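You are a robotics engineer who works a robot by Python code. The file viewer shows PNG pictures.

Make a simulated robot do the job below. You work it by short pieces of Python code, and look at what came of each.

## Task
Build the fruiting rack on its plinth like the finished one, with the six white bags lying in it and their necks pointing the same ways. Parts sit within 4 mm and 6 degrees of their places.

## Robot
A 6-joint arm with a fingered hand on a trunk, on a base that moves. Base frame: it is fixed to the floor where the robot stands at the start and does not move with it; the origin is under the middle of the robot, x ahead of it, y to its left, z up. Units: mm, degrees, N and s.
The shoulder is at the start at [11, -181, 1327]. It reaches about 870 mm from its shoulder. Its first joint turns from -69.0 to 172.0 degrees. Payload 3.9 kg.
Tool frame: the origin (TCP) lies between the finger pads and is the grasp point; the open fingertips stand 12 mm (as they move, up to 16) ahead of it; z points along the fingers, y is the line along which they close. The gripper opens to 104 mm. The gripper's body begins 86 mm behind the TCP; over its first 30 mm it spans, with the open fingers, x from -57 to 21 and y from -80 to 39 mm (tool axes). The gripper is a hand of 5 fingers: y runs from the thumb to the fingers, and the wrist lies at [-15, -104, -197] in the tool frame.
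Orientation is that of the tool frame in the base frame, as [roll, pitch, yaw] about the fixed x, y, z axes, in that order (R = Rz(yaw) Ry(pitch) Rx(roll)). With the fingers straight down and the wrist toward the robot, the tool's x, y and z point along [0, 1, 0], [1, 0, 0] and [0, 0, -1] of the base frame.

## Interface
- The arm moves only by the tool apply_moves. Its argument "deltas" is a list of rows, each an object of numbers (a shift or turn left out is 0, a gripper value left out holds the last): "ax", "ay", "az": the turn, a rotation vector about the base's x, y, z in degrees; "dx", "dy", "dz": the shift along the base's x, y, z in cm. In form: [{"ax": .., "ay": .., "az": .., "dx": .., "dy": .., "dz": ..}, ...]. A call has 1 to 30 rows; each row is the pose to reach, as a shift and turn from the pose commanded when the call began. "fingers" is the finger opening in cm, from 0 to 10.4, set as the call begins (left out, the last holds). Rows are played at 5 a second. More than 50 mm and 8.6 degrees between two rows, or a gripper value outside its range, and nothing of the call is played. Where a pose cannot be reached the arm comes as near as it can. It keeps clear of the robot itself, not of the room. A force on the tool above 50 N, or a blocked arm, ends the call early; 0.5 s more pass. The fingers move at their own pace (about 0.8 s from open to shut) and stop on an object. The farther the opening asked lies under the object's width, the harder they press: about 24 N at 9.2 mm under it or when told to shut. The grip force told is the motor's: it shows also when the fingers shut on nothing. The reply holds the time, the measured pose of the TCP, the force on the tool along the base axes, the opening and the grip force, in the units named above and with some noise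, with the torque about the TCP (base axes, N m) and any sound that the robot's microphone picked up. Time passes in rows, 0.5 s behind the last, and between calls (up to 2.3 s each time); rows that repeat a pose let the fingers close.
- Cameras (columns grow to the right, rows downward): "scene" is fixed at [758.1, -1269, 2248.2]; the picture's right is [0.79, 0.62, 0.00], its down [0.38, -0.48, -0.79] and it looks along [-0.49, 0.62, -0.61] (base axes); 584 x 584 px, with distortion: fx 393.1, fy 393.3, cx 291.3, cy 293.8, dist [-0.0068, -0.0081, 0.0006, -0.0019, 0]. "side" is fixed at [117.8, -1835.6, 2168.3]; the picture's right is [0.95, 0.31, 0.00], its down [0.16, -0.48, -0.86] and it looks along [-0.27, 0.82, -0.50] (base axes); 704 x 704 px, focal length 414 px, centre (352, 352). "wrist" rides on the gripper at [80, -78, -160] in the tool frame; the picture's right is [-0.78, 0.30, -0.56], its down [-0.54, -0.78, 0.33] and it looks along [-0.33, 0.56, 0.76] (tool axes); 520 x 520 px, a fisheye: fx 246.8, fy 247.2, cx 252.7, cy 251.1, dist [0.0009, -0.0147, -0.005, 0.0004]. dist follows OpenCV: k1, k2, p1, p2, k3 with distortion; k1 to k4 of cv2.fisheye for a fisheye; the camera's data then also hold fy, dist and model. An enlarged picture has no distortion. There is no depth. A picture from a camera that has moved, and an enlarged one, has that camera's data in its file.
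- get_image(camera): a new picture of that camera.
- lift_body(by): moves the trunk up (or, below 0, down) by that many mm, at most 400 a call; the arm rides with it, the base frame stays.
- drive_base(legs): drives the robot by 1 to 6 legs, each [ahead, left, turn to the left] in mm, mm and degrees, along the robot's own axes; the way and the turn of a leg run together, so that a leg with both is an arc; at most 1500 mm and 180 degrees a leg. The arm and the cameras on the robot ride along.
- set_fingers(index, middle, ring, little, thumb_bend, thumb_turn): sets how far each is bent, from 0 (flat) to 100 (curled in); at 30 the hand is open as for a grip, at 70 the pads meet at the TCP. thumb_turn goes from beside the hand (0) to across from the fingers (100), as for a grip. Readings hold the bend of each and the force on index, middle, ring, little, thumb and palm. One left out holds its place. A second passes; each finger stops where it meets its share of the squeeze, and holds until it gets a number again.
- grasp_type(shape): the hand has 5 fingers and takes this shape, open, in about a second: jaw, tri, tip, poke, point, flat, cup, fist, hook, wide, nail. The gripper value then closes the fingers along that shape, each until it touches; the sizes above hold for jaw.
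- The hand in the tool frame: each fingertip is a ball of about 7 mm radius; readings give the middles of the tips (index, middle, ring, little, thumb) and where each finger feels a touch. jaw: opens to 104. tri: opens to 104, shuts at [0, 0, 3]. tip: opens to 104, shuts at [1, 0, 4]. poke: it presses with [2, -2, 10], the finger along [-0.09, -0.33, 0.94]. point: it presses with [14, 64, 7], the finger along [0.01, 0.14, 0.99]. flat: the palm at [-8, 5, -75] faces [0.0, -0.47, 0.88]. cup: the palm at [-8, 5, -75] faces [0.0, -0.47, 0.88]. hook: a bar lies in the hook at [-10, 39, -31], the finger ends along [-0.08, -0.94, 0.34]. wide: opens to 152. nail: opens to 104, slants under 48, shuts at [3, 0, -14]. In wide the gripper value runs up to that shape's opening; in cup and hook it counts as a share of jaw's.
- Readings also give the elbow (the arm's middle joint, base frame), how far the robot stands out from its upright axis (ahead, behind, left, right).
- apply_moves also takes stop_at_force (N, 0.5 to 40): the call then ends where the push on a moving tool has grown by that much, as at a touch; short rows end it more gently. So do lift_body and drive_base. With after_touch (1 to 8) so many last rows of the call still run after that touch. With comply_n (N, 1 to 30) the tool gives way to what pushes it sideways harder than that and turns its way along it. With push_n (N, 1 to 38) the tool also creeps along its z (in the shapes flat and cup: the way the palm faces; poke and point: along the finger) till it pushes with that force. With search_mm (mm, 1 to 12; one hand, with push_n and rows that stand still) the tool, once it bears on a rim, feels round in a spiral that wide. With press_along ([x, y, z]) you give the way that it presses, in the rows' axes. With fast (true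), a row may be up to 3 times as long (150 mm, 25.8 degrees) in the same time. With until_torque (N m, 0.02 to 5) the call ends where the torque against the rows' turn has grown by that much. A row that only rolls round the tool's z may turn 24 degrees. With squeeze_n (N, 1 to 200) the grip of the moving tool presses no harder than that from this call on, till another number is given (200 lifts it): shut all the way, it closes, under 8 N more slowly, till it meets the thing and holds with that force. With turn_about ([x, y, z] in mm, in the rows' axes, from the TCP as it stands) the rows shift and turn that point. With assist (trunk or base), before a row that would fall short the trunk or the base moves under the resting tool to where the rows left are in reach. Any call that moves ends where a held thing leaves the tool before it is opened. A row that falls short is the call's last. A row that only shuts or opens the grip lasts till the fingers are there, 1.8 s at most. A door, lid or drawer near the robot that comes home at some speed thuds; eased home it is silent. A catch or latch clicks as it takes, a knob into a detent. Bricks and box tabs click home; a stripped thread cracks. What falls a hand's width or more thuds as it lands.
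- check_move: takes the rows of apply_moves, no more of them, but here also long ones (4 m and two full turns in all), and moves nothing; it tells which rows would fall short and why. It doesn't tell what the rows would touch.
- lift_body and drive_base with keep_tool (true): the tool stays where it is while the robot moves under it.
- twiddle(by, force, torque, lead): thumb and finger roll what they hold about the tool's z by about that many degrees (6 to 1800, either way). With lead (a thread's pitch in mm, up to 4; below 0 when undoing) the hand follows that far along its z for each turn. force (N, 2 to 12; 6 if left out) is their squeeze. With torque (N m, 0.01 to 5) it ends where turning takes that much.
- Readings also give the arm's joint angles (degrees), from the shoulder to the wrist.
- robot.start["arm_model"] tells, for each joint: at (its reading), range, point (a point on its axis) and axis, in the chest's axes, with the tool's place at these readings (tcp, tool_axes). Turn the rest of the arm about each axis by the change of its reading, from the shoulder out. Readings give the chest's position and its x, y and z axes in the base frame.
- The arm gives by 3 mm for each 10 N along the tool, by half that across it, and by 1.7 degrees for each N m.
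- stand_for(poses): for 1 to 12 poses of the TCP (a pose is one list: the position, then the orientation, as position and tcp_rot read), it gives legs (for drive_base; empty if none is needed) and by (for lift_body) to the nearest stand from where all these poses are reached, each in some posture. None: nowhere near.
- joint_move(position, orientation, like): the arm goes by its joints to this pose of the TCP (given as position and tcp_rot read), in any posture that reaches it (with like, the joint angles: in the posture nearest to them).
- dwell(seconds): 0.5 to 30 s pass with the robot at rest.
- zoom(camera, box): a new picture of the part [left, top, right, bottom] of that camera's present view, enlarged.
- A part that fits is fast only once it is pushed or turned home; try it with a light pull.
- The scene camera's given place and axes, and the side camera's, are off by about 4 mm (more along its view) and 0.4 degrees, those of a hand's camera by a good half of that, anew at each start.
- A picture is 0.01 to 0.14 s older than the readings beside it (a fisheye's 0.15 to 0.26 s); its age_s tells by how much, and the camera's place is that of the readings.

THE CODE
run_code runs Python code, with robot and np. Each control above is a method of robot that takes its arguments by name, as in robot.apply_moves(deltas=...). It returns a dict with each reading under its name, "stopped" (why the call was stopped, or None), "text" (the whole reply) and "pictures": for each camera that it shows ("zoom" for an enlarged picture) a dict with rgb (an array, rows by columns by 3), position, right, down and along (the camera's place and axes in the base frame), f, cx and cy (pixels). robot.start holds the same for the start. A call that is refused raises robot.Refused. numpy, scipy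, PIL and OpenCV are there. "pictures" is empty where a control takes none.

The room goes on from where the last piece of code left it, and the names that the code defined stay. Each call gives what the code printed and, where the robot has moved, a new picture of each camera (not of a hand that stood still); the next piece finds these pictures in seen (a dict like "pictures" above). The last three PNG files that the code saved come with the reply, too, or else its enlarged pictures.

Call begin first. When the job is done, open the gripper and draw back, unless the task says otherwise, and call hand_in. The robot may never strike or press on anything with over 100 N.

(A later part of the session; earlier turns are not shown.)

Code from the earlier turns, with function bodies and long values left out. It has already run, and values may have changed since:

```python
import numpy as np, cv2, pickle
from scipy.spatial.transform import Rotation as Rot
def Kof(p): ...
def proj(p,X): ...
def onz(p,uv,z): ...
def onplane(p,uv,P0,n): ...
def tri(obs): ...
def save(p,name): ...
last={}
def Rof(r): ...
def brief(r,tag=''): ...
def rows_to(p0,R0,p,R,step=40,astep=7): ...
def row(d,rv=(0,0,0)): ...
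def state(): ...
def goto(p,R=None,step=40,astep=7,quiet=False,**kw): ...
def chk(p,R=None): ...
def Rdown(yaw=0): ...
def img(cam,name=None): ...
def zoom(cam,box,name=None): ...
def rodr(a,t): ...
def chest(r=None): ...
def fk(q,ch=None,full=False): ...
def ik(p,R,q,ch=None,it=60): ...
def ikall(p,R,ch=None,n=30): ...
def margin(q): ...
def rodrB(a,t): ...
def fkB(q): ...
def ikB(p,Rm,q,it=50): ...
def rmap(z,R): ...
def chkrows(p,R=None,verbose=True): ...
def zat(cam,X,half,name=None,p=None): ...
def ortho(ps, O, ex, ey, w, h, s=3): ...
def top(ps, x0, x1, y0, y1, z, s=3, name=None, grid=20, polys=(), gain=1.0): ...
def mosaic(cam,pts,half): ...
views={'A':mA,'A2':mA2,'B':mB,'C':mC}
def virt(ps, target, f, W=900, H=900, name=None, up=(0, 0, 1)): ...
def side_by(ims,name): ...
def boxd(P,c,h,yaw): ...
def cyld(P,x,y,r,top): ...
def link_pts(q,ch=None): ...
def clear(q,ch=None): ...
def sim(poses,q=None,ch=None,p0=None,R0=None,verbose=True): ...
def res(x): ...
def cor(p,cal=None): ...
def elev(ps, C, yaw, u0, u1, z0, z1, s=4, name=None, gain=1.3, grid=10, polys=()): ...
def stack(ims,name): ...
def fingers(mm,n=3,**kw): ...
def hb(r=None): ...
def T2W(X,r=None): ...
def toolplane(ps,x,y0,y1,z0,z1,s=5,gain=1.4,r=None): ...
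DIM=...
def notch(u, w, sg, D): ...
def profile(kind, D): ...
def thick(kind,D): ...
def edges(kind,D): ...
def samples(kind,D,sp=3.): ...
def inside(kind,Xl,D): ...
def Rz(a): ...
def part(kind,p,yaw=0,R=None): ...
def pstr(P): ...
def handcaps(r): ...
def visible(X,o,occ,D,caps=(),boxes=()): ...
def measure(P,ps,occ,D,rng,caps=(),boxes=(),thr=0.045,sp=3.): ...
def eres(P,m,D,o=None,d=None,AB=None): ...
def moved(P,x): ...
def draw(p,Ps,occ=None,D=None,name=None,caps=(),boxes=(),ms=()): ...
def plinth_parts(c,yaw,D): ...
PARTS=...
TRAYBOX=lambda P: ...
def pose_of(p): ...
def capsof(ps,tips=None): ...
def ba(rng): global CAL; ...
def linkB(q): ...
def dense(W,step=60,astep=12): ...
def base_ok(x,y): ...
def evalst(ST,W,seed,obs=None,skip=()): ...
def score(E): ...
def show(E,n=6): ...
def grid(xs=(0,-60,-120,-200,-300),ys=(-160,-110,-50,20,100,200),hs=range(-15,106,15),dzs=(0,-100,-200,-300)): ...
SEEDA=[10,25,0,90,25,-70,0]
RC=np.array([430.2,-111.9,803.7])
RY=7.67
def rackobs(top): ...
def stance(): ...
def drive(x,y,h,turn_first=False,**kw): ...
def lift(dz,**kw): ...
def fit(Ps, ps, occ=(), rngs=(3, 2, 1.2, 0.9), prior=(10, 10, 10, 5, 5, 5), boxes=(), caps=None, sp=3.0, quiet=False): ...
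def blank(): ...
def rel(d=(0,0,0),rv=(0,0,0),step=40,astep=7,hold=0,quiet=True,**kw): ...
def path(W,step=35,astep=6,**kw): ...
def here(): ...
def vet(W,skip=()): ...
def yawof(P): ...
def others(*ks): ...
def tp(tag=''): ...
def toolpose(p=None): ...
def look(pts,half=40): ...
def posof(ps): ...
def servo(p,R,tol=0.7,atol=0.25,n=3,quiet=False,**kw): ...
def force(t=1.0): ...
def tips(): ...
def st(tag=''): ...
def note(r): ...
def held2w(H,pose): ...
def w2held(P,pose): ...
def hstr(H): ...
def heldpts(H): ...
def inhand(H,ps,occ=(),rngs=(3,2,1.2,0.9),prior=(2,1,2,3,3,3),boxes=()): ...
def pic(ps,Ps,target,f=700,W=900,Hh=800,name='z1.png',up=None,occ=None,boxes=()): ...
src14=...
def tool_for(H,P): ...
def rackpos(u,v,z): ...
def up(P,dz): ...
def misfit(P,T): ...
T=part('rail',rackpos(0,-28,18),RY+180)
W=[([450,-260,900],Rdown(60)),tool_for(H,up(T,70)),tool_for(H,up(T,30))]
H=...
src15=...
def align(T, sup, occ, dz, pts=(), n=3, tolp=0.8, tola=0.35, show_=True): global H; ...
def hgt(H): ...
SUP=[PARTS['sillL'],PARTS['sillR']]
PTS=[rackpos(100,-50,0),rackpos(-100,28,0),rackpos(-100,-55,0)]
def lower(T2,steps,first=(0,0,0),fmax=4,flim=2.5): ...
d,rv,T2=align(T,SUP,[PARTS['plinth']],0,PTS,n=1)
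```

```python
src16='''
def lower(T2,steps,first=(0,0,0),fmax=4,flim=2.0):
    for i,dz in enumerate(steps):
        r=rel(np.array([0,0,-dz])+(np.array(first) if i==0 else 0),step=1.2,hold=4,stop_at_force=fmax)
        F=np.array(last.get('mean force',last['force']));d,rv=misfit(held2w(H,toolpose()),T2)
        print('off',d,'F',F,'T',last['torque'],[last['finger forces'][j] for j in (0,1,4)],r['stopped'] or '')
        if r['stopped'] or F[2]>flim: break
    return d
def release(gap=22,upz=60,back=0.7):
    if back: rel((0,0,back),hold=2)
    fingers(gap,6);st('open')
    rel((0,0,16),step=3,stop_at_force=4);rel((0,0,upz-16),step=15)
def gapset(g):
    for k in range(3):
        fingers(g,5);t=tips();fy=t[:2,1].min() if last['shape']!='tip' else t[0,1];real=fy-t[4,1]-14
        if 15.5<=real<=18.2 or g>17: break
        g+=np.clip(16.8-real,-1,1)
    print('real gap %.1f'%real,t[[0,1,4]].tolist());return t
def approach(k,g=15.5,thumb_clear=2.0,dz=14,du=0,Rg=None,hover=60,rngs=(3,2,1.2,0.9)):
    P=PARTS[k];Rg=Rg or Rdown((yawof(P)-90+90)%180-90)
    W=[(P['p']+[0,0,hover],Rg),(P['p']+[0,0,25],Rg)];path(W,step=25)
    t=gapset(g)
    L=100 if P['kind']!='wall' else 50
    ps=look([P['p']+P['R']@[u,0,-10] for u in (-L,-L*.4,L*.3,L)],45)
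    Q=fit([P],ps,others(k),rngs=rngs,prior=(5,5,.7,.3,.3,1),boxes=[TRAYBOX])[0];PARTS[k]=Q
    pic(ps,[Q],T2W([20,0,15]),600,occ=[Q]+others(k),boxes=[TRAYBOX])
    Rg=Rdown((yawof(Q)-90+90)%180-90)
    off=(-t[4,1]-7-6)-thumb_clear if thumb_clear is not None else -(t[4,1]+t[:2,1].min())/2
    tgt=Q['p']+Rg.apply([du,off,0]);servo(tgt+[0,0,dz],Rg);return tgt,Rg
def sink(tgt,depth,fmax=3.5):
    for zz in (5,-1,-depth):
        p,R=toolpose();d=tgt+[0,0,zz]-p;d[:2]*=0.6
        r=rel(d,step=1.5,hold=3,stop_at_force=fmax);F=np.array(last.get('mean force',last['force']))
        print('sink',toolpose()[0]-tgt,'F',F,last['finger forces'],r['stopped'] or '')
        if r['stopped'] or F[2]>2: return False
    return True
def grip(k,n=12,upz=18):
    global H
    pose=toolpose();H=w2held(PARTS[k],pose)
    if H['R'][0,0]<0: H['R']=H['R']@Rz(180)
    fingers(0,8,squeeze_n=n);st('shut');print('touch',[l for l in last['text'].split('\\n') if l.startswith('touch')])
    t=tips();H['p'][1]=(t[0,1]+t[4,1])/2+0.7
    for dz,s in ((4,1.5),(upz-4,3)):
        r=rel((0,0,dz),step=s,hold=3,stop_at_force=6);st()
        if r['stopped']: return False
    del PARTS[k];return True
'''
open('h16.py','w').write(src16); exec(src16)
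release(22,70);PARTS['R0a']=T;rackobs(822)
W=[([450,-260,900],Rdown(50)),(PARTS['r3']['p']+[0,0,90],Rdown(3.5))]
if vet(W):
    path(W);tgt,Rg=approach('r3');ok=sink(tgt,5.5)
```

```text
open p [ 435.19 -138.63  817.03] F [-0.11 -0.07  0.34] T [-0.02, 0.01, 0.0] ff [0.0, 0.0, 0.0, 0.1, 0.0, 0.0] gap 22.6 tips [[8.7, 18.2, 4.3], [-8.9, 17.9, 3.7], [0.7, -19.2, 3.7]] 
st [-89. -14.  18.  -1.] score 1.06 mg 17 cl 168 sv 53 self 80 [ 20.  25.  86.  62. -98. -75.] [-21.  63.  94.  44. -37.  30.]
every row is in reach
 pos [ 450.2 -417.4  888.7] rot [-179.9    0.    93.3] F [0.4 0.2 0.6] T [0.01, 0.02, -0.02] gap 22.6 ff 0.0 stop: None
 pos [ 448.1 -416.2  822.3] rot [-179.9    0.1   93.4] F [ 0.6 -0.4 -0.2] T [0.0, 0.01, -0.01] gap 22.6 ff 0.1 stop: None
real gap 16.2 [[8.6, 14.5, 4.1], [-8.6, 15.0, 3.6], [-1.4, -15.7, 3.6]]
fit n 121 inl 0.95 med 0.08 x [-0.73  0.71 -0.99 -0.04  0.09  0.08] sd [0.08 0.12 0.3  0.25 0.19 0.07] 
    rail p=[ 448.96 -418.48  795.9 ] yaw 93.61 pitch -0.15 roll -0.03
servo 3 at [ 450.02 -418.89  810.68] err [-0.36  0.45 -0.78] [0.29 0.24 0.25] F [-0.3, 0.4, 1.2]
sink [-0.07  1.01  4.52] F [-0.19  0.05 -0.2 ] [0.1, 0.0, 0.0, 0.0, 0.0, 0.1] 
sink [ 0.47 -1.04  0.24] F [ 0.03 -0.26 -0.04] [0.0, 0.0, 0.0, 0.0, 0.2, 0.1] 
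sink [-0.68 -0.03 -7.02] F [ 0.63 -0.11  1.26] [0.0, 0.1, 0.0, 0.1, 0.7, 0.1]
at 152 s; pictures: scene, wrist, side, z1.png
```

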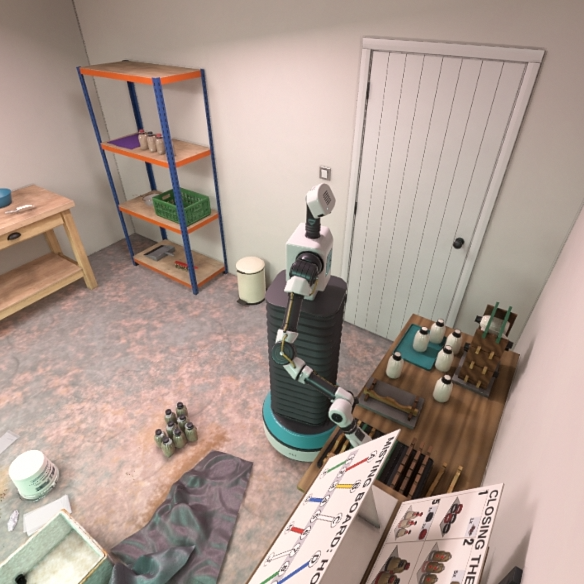

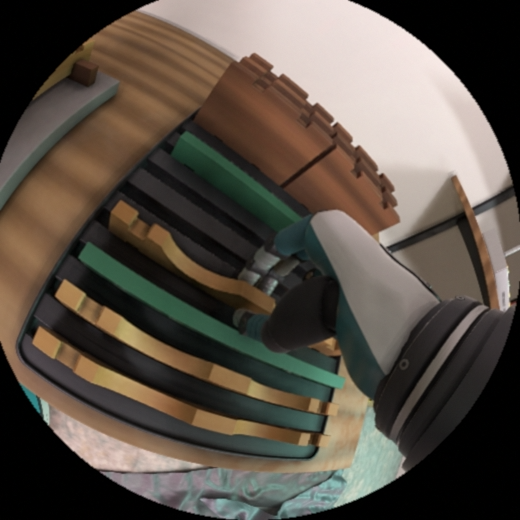

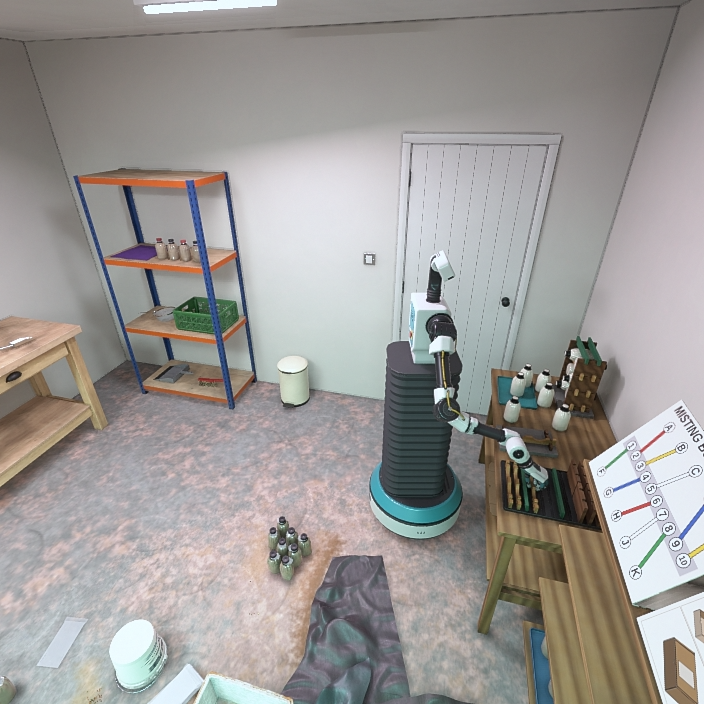

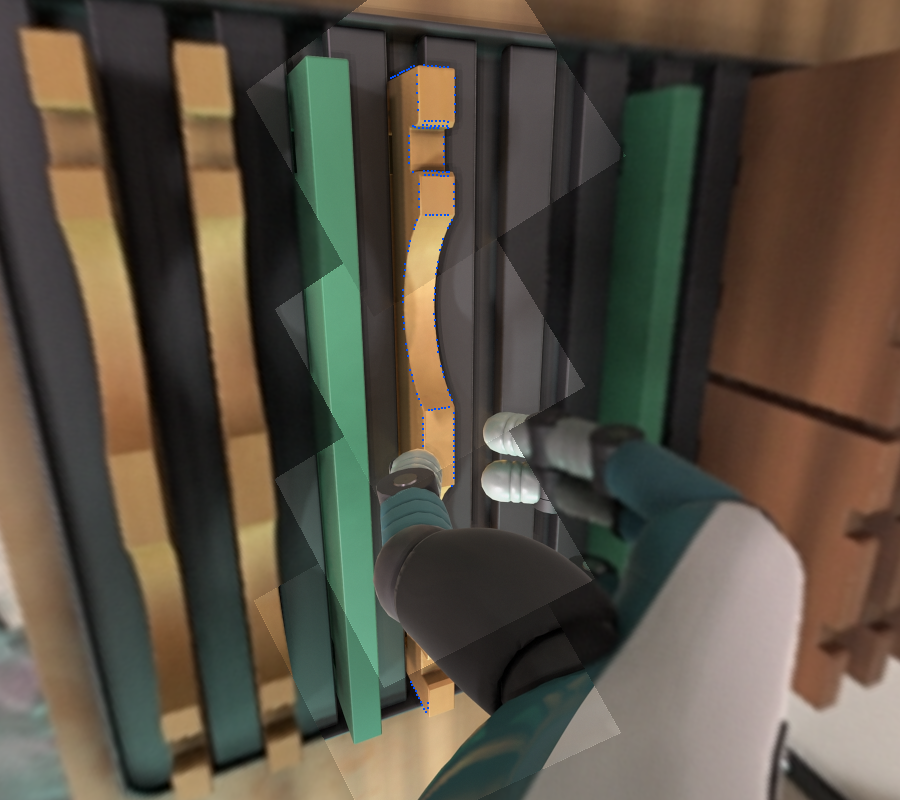

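```python
if grip('r3'):
    rel((0,0,80),step=15,hold=1)
    ps=look(heldpts(H),45);H,Pw=inhand(H,ps)
    T=part('rail',rackpos(0,28,18),RY+180)
    W=[([450,-260,905],Rdown(60)),tool_for(H,up(T,75)),tool_for(H,up(T,30))]
    if vet(W):
        path(W)
        PTS=[rackpos(100,-50,0),rackpos(-100,-28,0),rackpos(-100,55,0)]
        SUP=[PARTS['sillL'],PARTS['sillR']]
        d,rv,T2=align(T,SUP,[PARTS['plinth'],PARTS['R0a']],19,PTS,n=4)
```

```text
shut p [ 449.08 -418.3   788.58] F [0.62 0.04 0.08] T [0.0, -0.01, 0.01] ff [6.8, 4.7, 0.1, 0.1, 11.3, 0.0] gap 7.4 tips [[8.9, 9.6, 4.2], [-8.8, 11.7, 3.4], [0.0, -11.7, 3.6]] 
touch ['touch: [[8.7, 6.0, 3.8], [-9.3, 5.6, 4.3], -, -, [-0.1, -7.0, 2.5]]']
 p [ 450.18 -418.54  792.44] F [ 0.21 -0.39 -0.5 ] T [0.01, 0.0, -0.03] ff [6.6, 4.7, 0.1, 0.0, 11.3, 0.1] gap 7.4 tips [[8.9, 9.6, 4.2], [-8.8, 11.7, 3.4], [0.0, -11.7, 3.6]] 
 p [ 449.36 -418.73  806.9 ] F [-0.16 -0.08 -0.17] T [0.0, -0.03, 0.0] ff [6.5, 4.8, 0.0, 0.0, 11.2, 0.0] gap 7.4 tips [[8.9, 9.6, 4.2], [-8.8, 11.7, 3.4], [0.0, -11.7, 3.6]] 
fit n 222 inl 0.89 med 0.07 x [ 0.05  0.53  0.71 -1.47  0.43  0.39] sd [0.09 0.22 0.42 0.19 0.27 0.13] 
    rail p=[ 449.08 -418.24  895.43] yaw 93.97 pitch 0.28 roll -1.57
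    held p=[-0.   -0.88 -7.73] rot(u,v,w)=[-1.38  0.03  0.58]
st [-89. -14.  18.  -0.] score 0.97 mg 15 cl 129 sv 53 self 32 [-21.  63.  94.  43. -37.  30.] [ 21.  14.  82.  49. -95. -75.]
every row is in reach
 pos [424.5 -83.2 843.5] rot [-178.3    0.1 -172.9] F [ 0.1 -0.5 -1. ] T [0.01, 0.04, -0.03] gap 7.2 ff 12.0 stop: None
0 held p=[ 0.12 -0.75 -7.65] rot(u,v,w)=[-0.47 -0.96  1.42] | support moved [-0.17 -0.78  0.15] | off (along,across,up) [ 2.24 -1.8  30.12] rot [ 1.24 -0.81  0.76]
1 held p=[ 0.12 -0.75 -7.65] rot(u,v,w)=[-0.52 -0.92  1.4 ] | support moved [ 0.13 -0.26 -0.96] | off (along,across,up) [-1.23 -0.83 17.71] rot [-0.45 -0.23 -0.3 ]
2 held p=[ 0.11 -0.67 -7.51] rot(u,v,w)=[-0.49 -0.98  1.44] | support moved [-0.96 -0.2   0.28] | off (along,across,up) [-0.36 -0.56 18.75] rot [-0.01 -0.09 -0.27]
at 169 s; pictures: scene, wrist, side, z1.png
```

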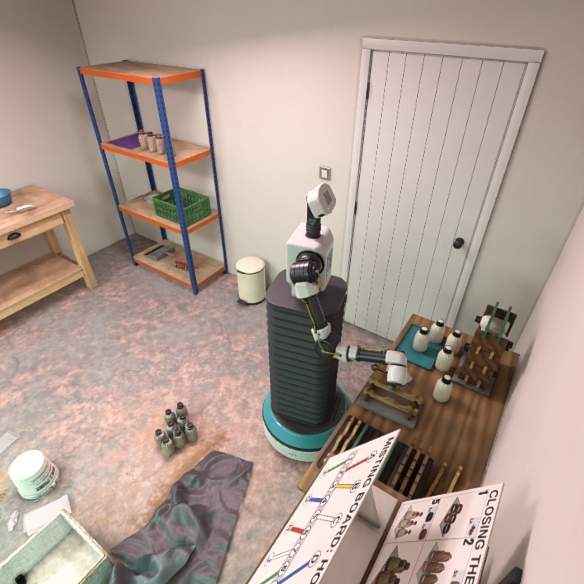

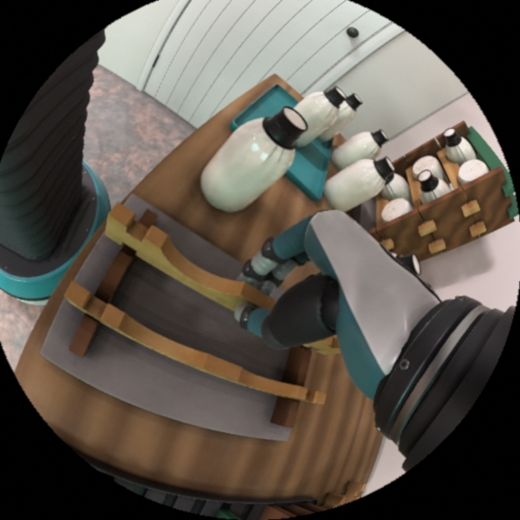

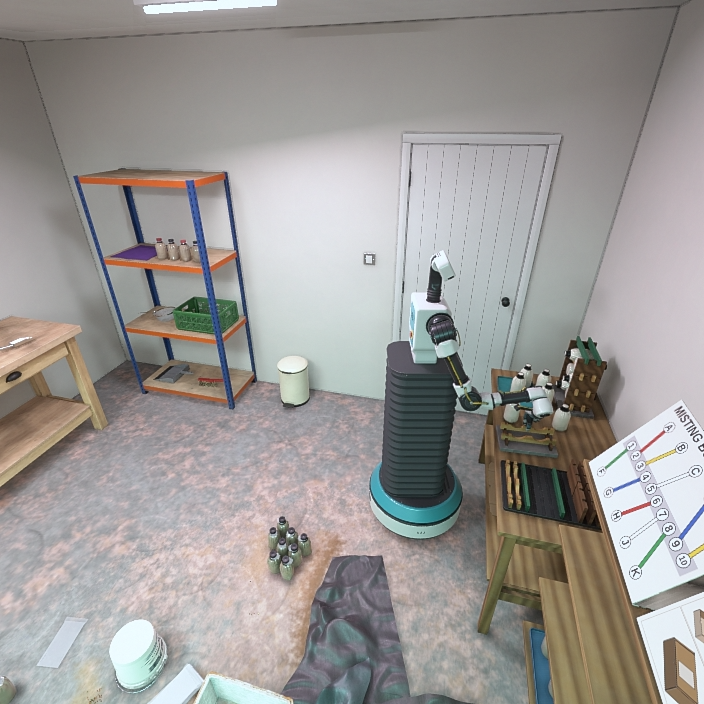

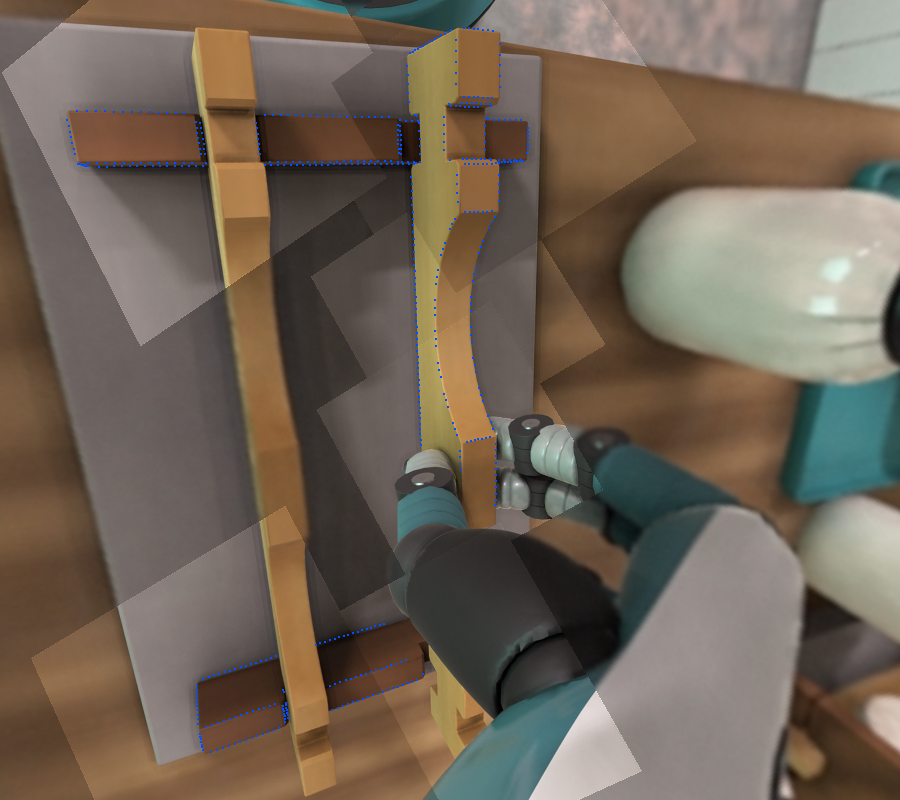

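```python
lower(T2,[5,4,4,3,2,1.5,1.5],first=-T2['R']@[d[0],d[1],0]*0.7)
d,rv,T2=align(T,SUP,[PARTS['plinth'],PARTS['R0a']],0,PTS,n=1)
if abs(d[2])<1.2 and abs(rv[1])<0.6:
    release(22,110);PARTS['R0b']=T
    ps=look([rackpos(u,v,10) for u in (-90,0,90) for v in (-28,28)],42)
    for k in ('R0a','R0b'):
        Q=fit([PARTS[k]],ps,others(k),prior=(2,2,2,2,1,1))[0];print(misfit(Q,PARTS[k]))
    pic(ps,[PARTS[k] for k in('R0a','R0b','sillL','sillR')],rackpos(0,0,0),800,name='z2.png')
```

```text
off [-1.45  1.09 13.25] F [ 0.03 -0.34 -0.72] T [-0.04, -0.02, -0.02] [7.3, 4.7, 12.0] 
off [ 0.18 -0.11  9.11] F [-0.28 -0.1  -0.44] T [-0.01, -0.02, 0.02] [7.3, 4.7, 12.0] 
off [-0.62  1.8   5.05] F [-0.05  0.46 -0.29] T [-0.01, -0.01, -0.04] [7.2, 5.0, 12.0] 
off [-0.46 -0.95  3.07] F [ 0.33 -0.47 -0.45] T [-0.03, -0.02, -0.01] [7.1, 4.8, 11.9] 
off [-1.2   0.83 -0.05] F [ 0.05  0.05 -0.22] T [-0.01, 0.01, 0.0] [7.3, 5.0, 12.6] 
off [-0.95  1.   -0.31] F [0.6  0.18 0.68] T [0.03, 0.01, -0.02] [7.6, 5.3, 12.6] 
off [ 0.45  0.83 -0.73] F [0.19 0.38 3.84] T [0.07, 0.02, 0.0] [7.8, 5.5, 12.8] 
0 held p=[-0.06 -0.81 -8.09] rot(u,v,w)=[-1.14 -0.84  1.77] | support moved [-1.23 -0.7  -0.19] | off (along,across,up) [-0.1   0.1   0.33] rot [-0.7   0.11  0.06]
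open p [425.29 -84.91 813.84] F [0.11 0.19 0.32] T [0.02, -0.01, 0.0] ff [0.0, 0.0, 0.0, 0.1, 0.0, 0.0] gap 21.8 tips [[9.0, 18.0, 3.9], [-8.3, 17.3, 4.7], [-0.4, -19.2, 3.0]] 
fit n 274 inl 0.84 med 0.06 x [ 0.31  0.53  0.53 -0.19 -0.25  0.06] sd [0.08 0.07 0.3  0.15 0.18 0.03] 
    rail p=[ 433.7  -140.21  822.23] yaw -172.27 pitch -0.25 roll -0.19
(array([0.31, 0.53, 0.53]), array([-0.19, -0.25,  0.06]))
fit n 202 inl 0.94 med 0.05 x [ 0.55  1.23  0.06 -0.53 -0.24  0.11] sd [0.09 0.13 0.38 0.17 0.42 0.11] 
    rail p=[426.08 -85.44 821.76] yaw -172.22 pitch -0.24 roll -0.53
(array([0.55, 1.23, 0.06]), array([-0.53, -0.24,  0.11]))
at 188 s; pictures: scene, wrist, side, z1.png, z2.png
```

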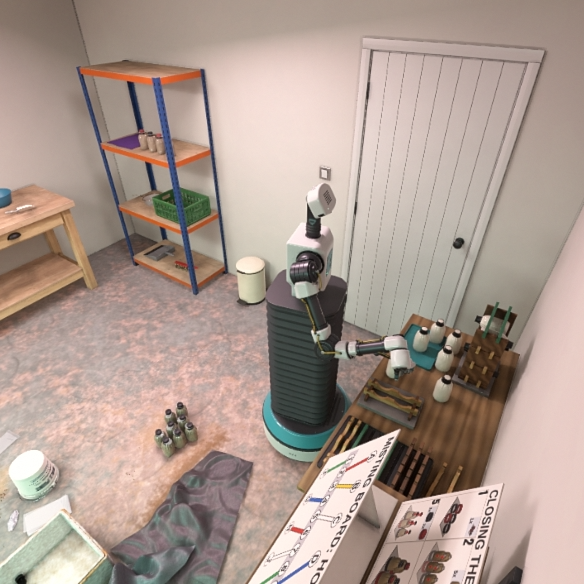

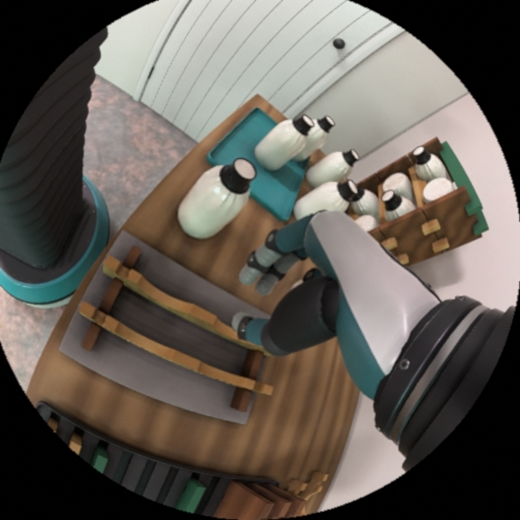

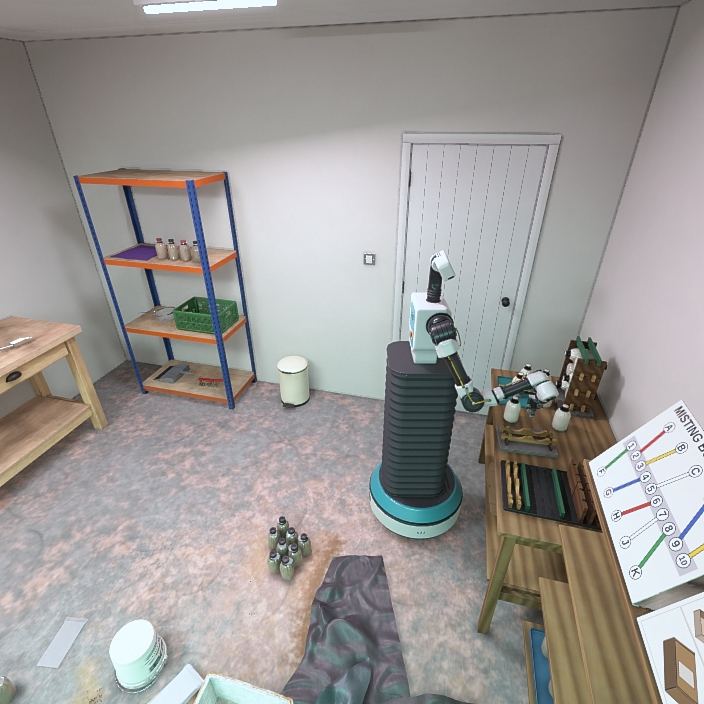

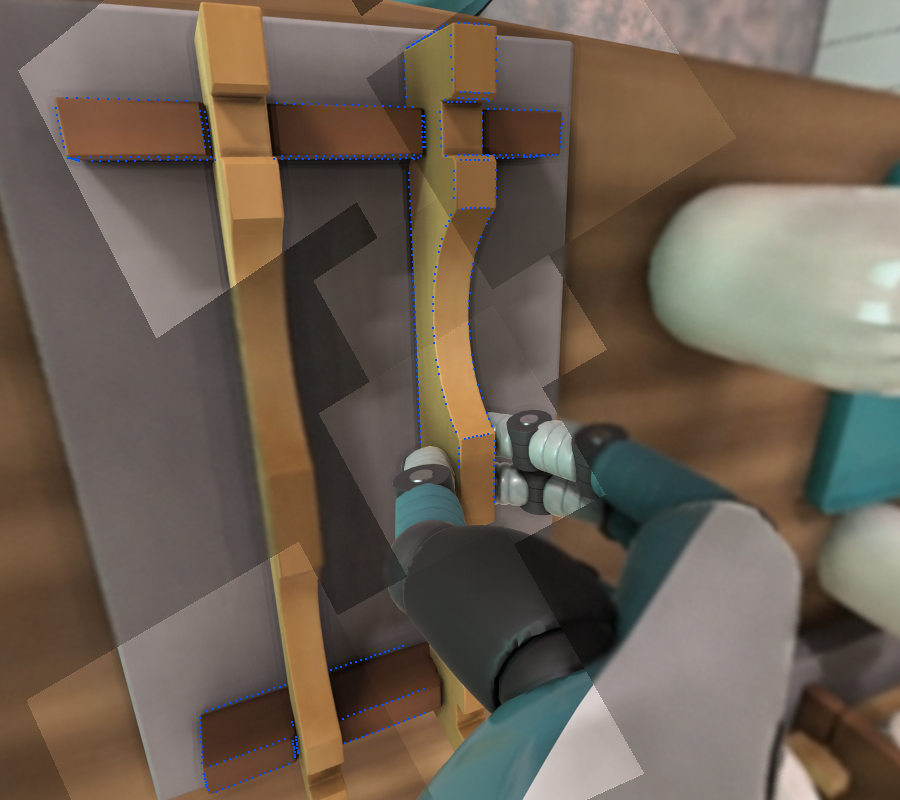

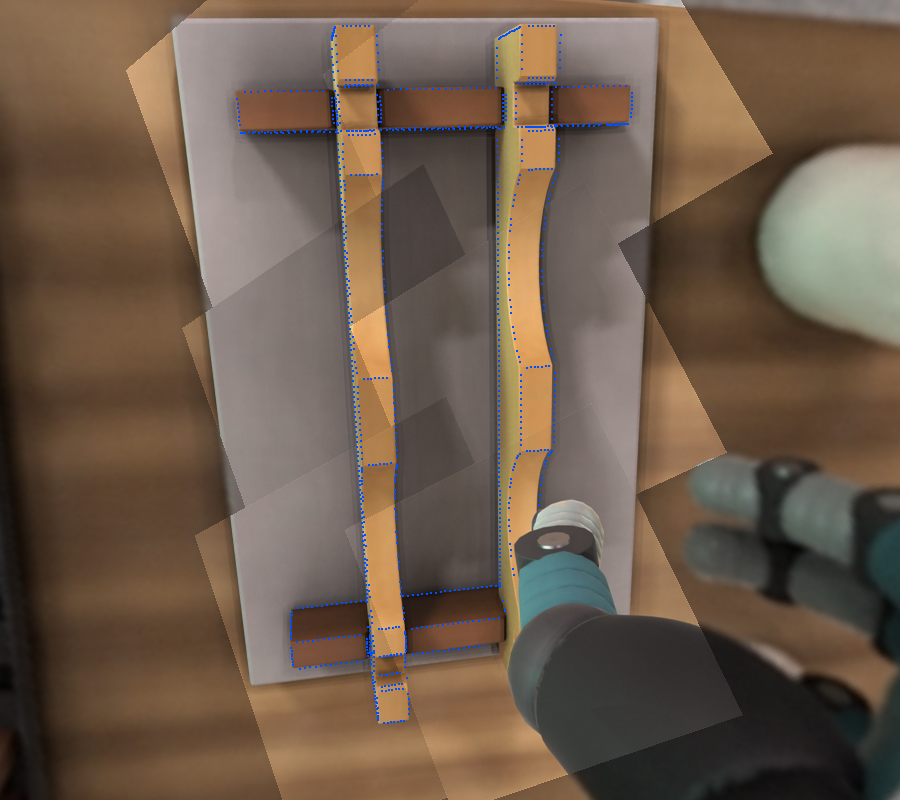

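```python
rackobs(822)
mJ=look([[683,305,z] for z in (850,950,1050)]+[[364,42,840],[395,275,840],[535,220,840]],40);views['J']=mJ
W=[([500,200,1000],Rdown(10)),([500,330,1000],Rdown(0)),([500,330,1200],Rdown(0)),([690,230,1200],Rdown(10))]
E=evalst(grid(xs=(-40,-90,-150,-220),ys=range(100,700,60),hs=range(-30,61,15)),W,SEEDA);show(E,8)
```

```text
st [-150.  160.   45.    0.] score 0.35 mg 5 cl 110 sv 38 self 32 [ 15.  31. 104.  10. -88.  38.] [ 79.  26.  33.  -2. -76.  11.]
st [ -90.  160.   30. -100.] score 0.09 mg 1 cl 103 sv 33 self 15 [  34.    0.  107.  -12. -106.   13.] [ 92.   7.  27.  -8. -83.  12.]
st [-90. 100.  45.   0.] score 0.03 mg 5 cl 110 sv 81 self -9 [ 17.  14. 108.  -7. -94.  32.] [ 68.  20.  56.  -4. -90.  18.]
st [-150.  100.   60.    0.] score 0.02 mg 0 cl 110 sv 41 self 72 [ -7.  59. 111.  24. -80.  69.] [ 67.  41.  48.   5. -84.  17.]
st [-150.  220.   45.    0.] score 0.00 mg 0 cl 110 sv 52 self 42 [  2.  49. 109.  23. -80.  49.] [ 72.  33.  44.   6. -82.   8.]
st [-90. 400.  15.   0.] score -0.51 mg 0 cl 110 sv 45 self -28 [ 19.  24. 105.  20. -86.  10.] [ 79.  13.  37.   7. -79.  -6.]
st [-90. 160.  30.   0.] score -0.55 mg 4 cl 110 sv 63 self -29 [ 23.   0. 102. -12. -90.  16.] [ 75.   7.  43.  -6. -82.  13.]
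st [-90. 340.  15.   0.] score -0.56 mg 5 cl 110 sv 46 self -29 [ 22.  11. 104.   8. -89.   7.] [ 79.   7.  36.   3. -78.  -1.]
at 188 s; pictures: scene, wrist, side, 538_zoom.png, 539_zoom.png, 540_zoom.png
```

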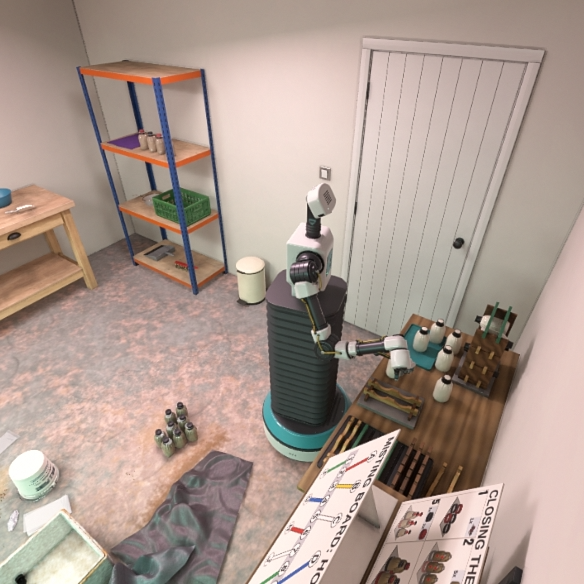

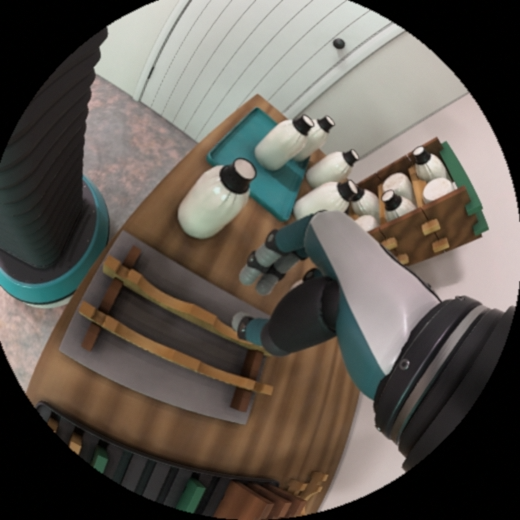

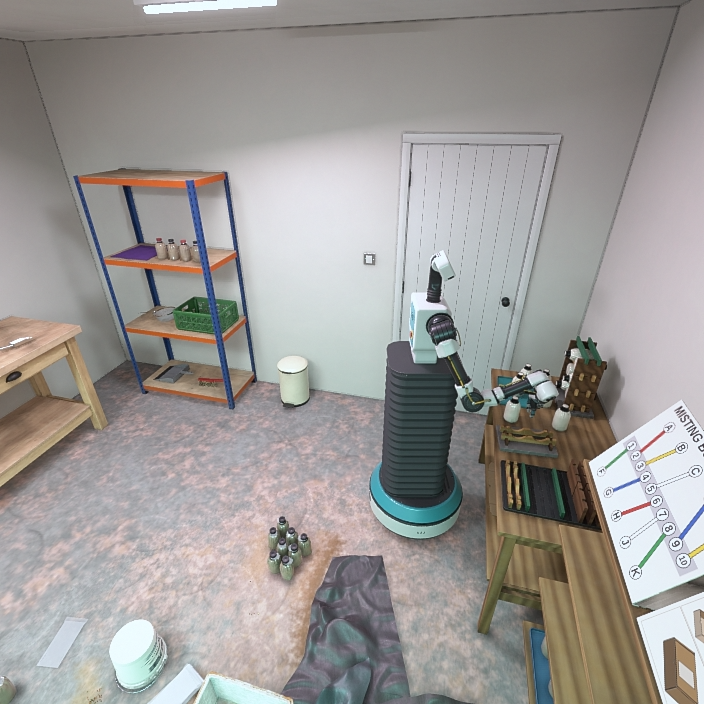

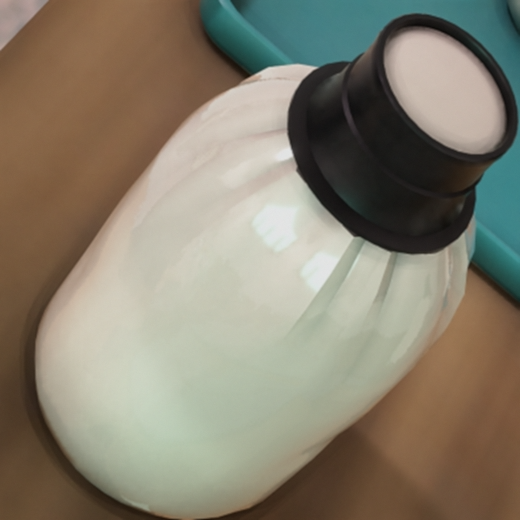

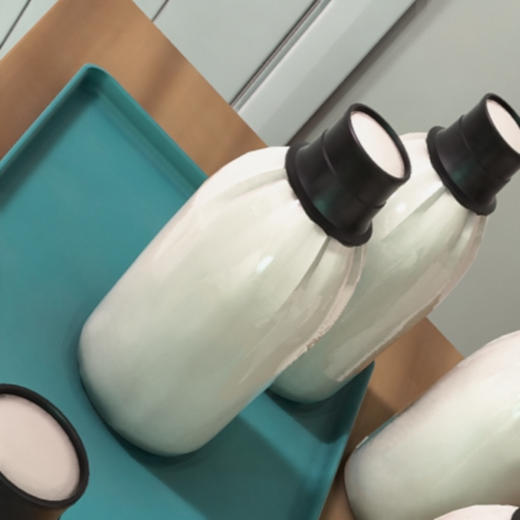

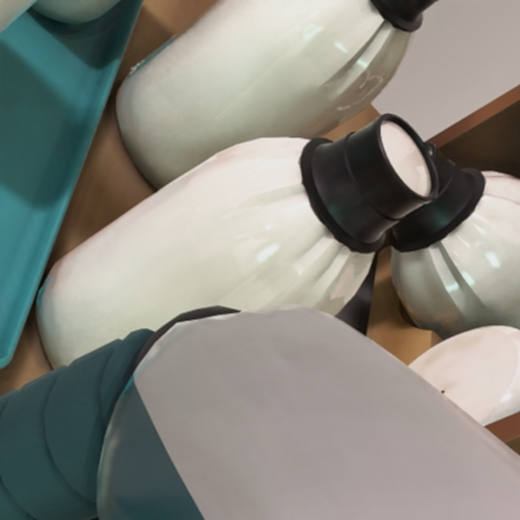

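```python
W=[([450,-110,1000],Rdown(70)),([470,-130,1020],Rdown(50))]
if vet(W):
    path(W)
    drive(-100,330,18)
    views['K']=look([[660,y,z] for y in (250,360) for z in (850,950,1050)]+[[395,275,840],[535,220,840],[436,380,850],[530,355,850]],38)
    vK=virt(cor(views['K']),[660,305,930],750,name='z1.png')
```

```text
st [-89. -14.  18.  -0.] score 0.86 mg 13 cl 192 sv 95 self 50 [  21.   18.   95.   55. -102.  -64.] [ 20.  28. 111.  45. -92. -16.]
every row is in reach
 pos [ 469.7 -130.7 1021.5] rot [180.   -0.2 139.9] F [ 0.2  0.6 -0.3] T [-0.03, -0.01, 0.0] gap 21.8 ff 0.0 stop: None
drive [-99.7, 331.2, 18.3] pos [ 459.2  208.2 1019.4] rot [180.   -0.3 139.9] F [ 0.5 -0.2  1.4] T [0.03, 0.0, 0.01] gap 21.8 ff 0.0 stop: None
at 194 s; pictures: scene, wrist, side, z1.png
```

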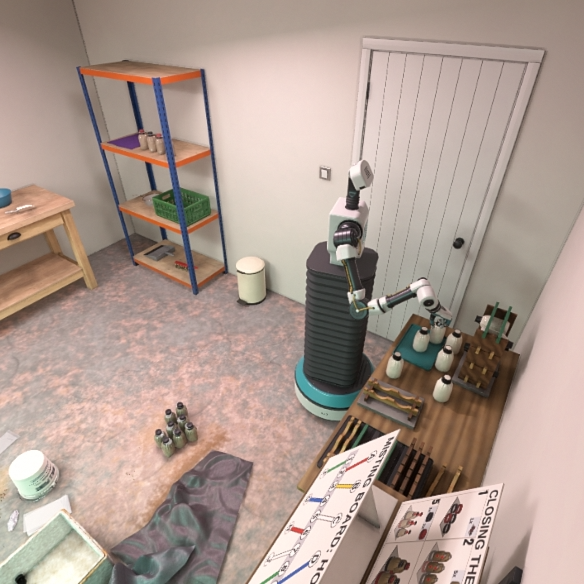

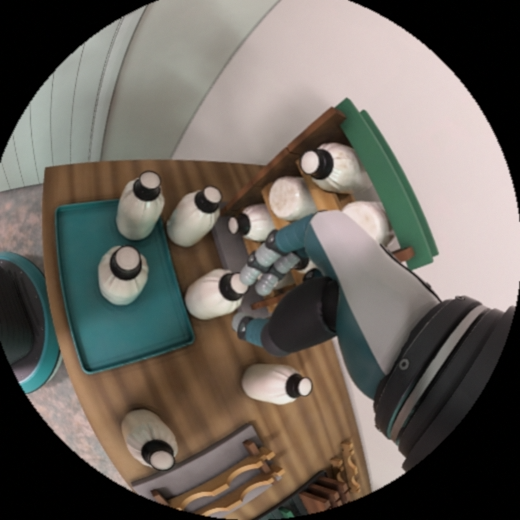

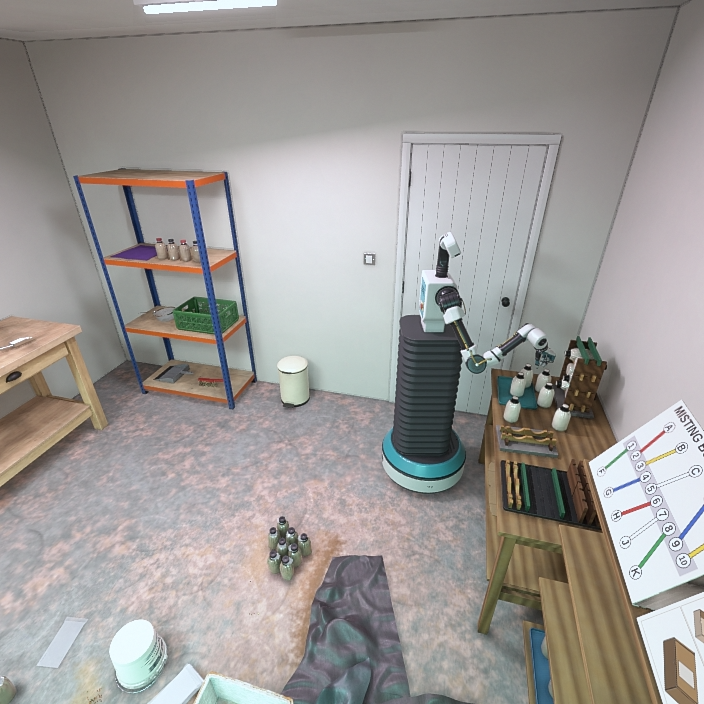

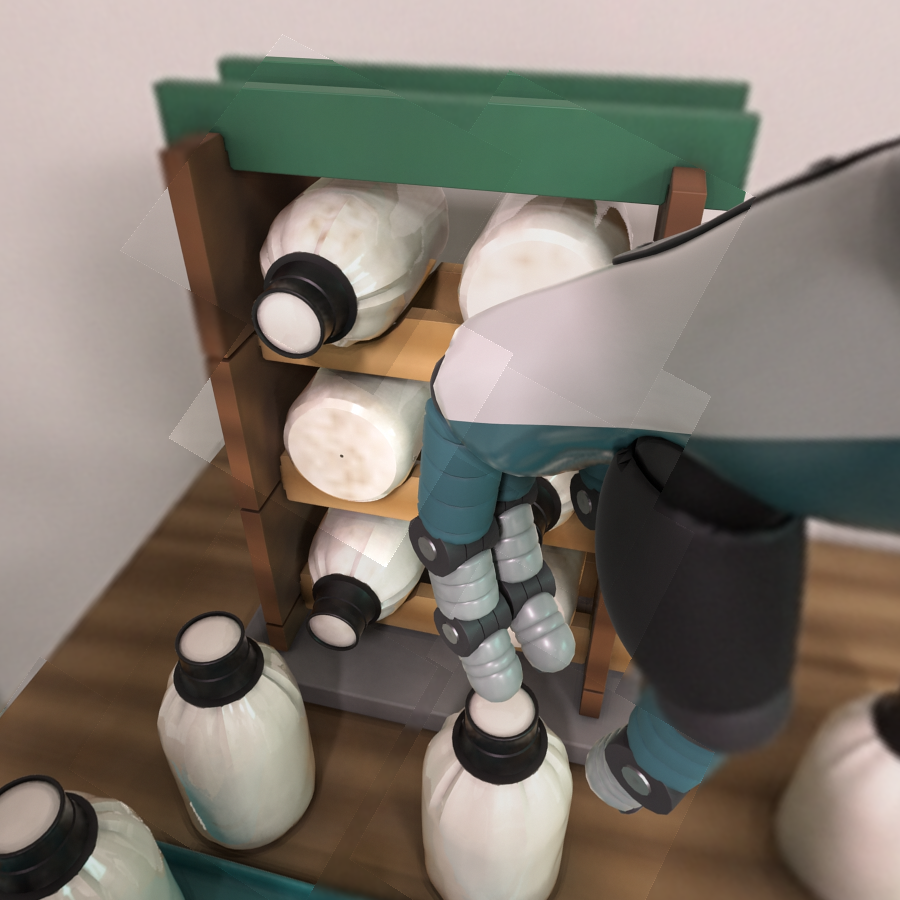

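```python
MP=[[660,y,z] for y in (250,360) for z in (850,950,1050)]+[[660,200,1090],[660,410,1090]]
W=[([490,110,1090],Rdown(20))]
if vet(W):
    path(W);views['L']=look(MP+[[395,275,840],[535,220,840],[436,380,850],[530,355,850],[597,45,840],[364,42,840]],36)
    vL=virt(cor(views['L']),[660,305,930],900,name='z1.png')
W=[([520,150,1210],Rdown(35)),([640,230,1220],Rdown(35))]
if vet(W):
    path(W);views['M']=look(MP+[[740,250,1050],[740,360,1050],[395,275,840],[535,220,840],[436,380,850],[530,355,850]],36)
    vM=virt(cor(views['M']),[680,305,1000],900,name='z2.png',up=(1,0,0))
pickle.dump({k:[{a:b for a,b in p.items() if a!='_l'} for p in v] for k,v in views.items()},open('views.pkl','wb'))
```

```text
st [-100.  332.   18.   -0.] score 1.31 mg 24 cl 128 sv 65 self 94 [ 19.  29. 110.  47. -91. -15.] [ 19.  47. 112.  45. -88.  15.]
every row is in reach
 pos [ 489.7  111.2 1090.4] rot [180.    0.  110.1] F [ 0.1 -0.1 -0.1] T [-0.03, 0.01, 0.0] gap 21.8 ff 0.1 stop: None
st [-100.  331.   18.    0.] score 0.39 mg 6 cl 179 sv 66 self 144 [ 19.  46. 112.  45. -88.  15.] [ 72.  15.  57.  22. -95. -21.]
every row is in reach
 pos [ 638.7  229.5 1218.1] rot [-179.5    0.1  125.3] F [0.4 0.1 0.7] T [-0.01, -0.01, 0.02] gap 21.8 ff 0.1 stop: None
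at 200 s; pictures: scene, wrist, side, z1.png, z2.png
```

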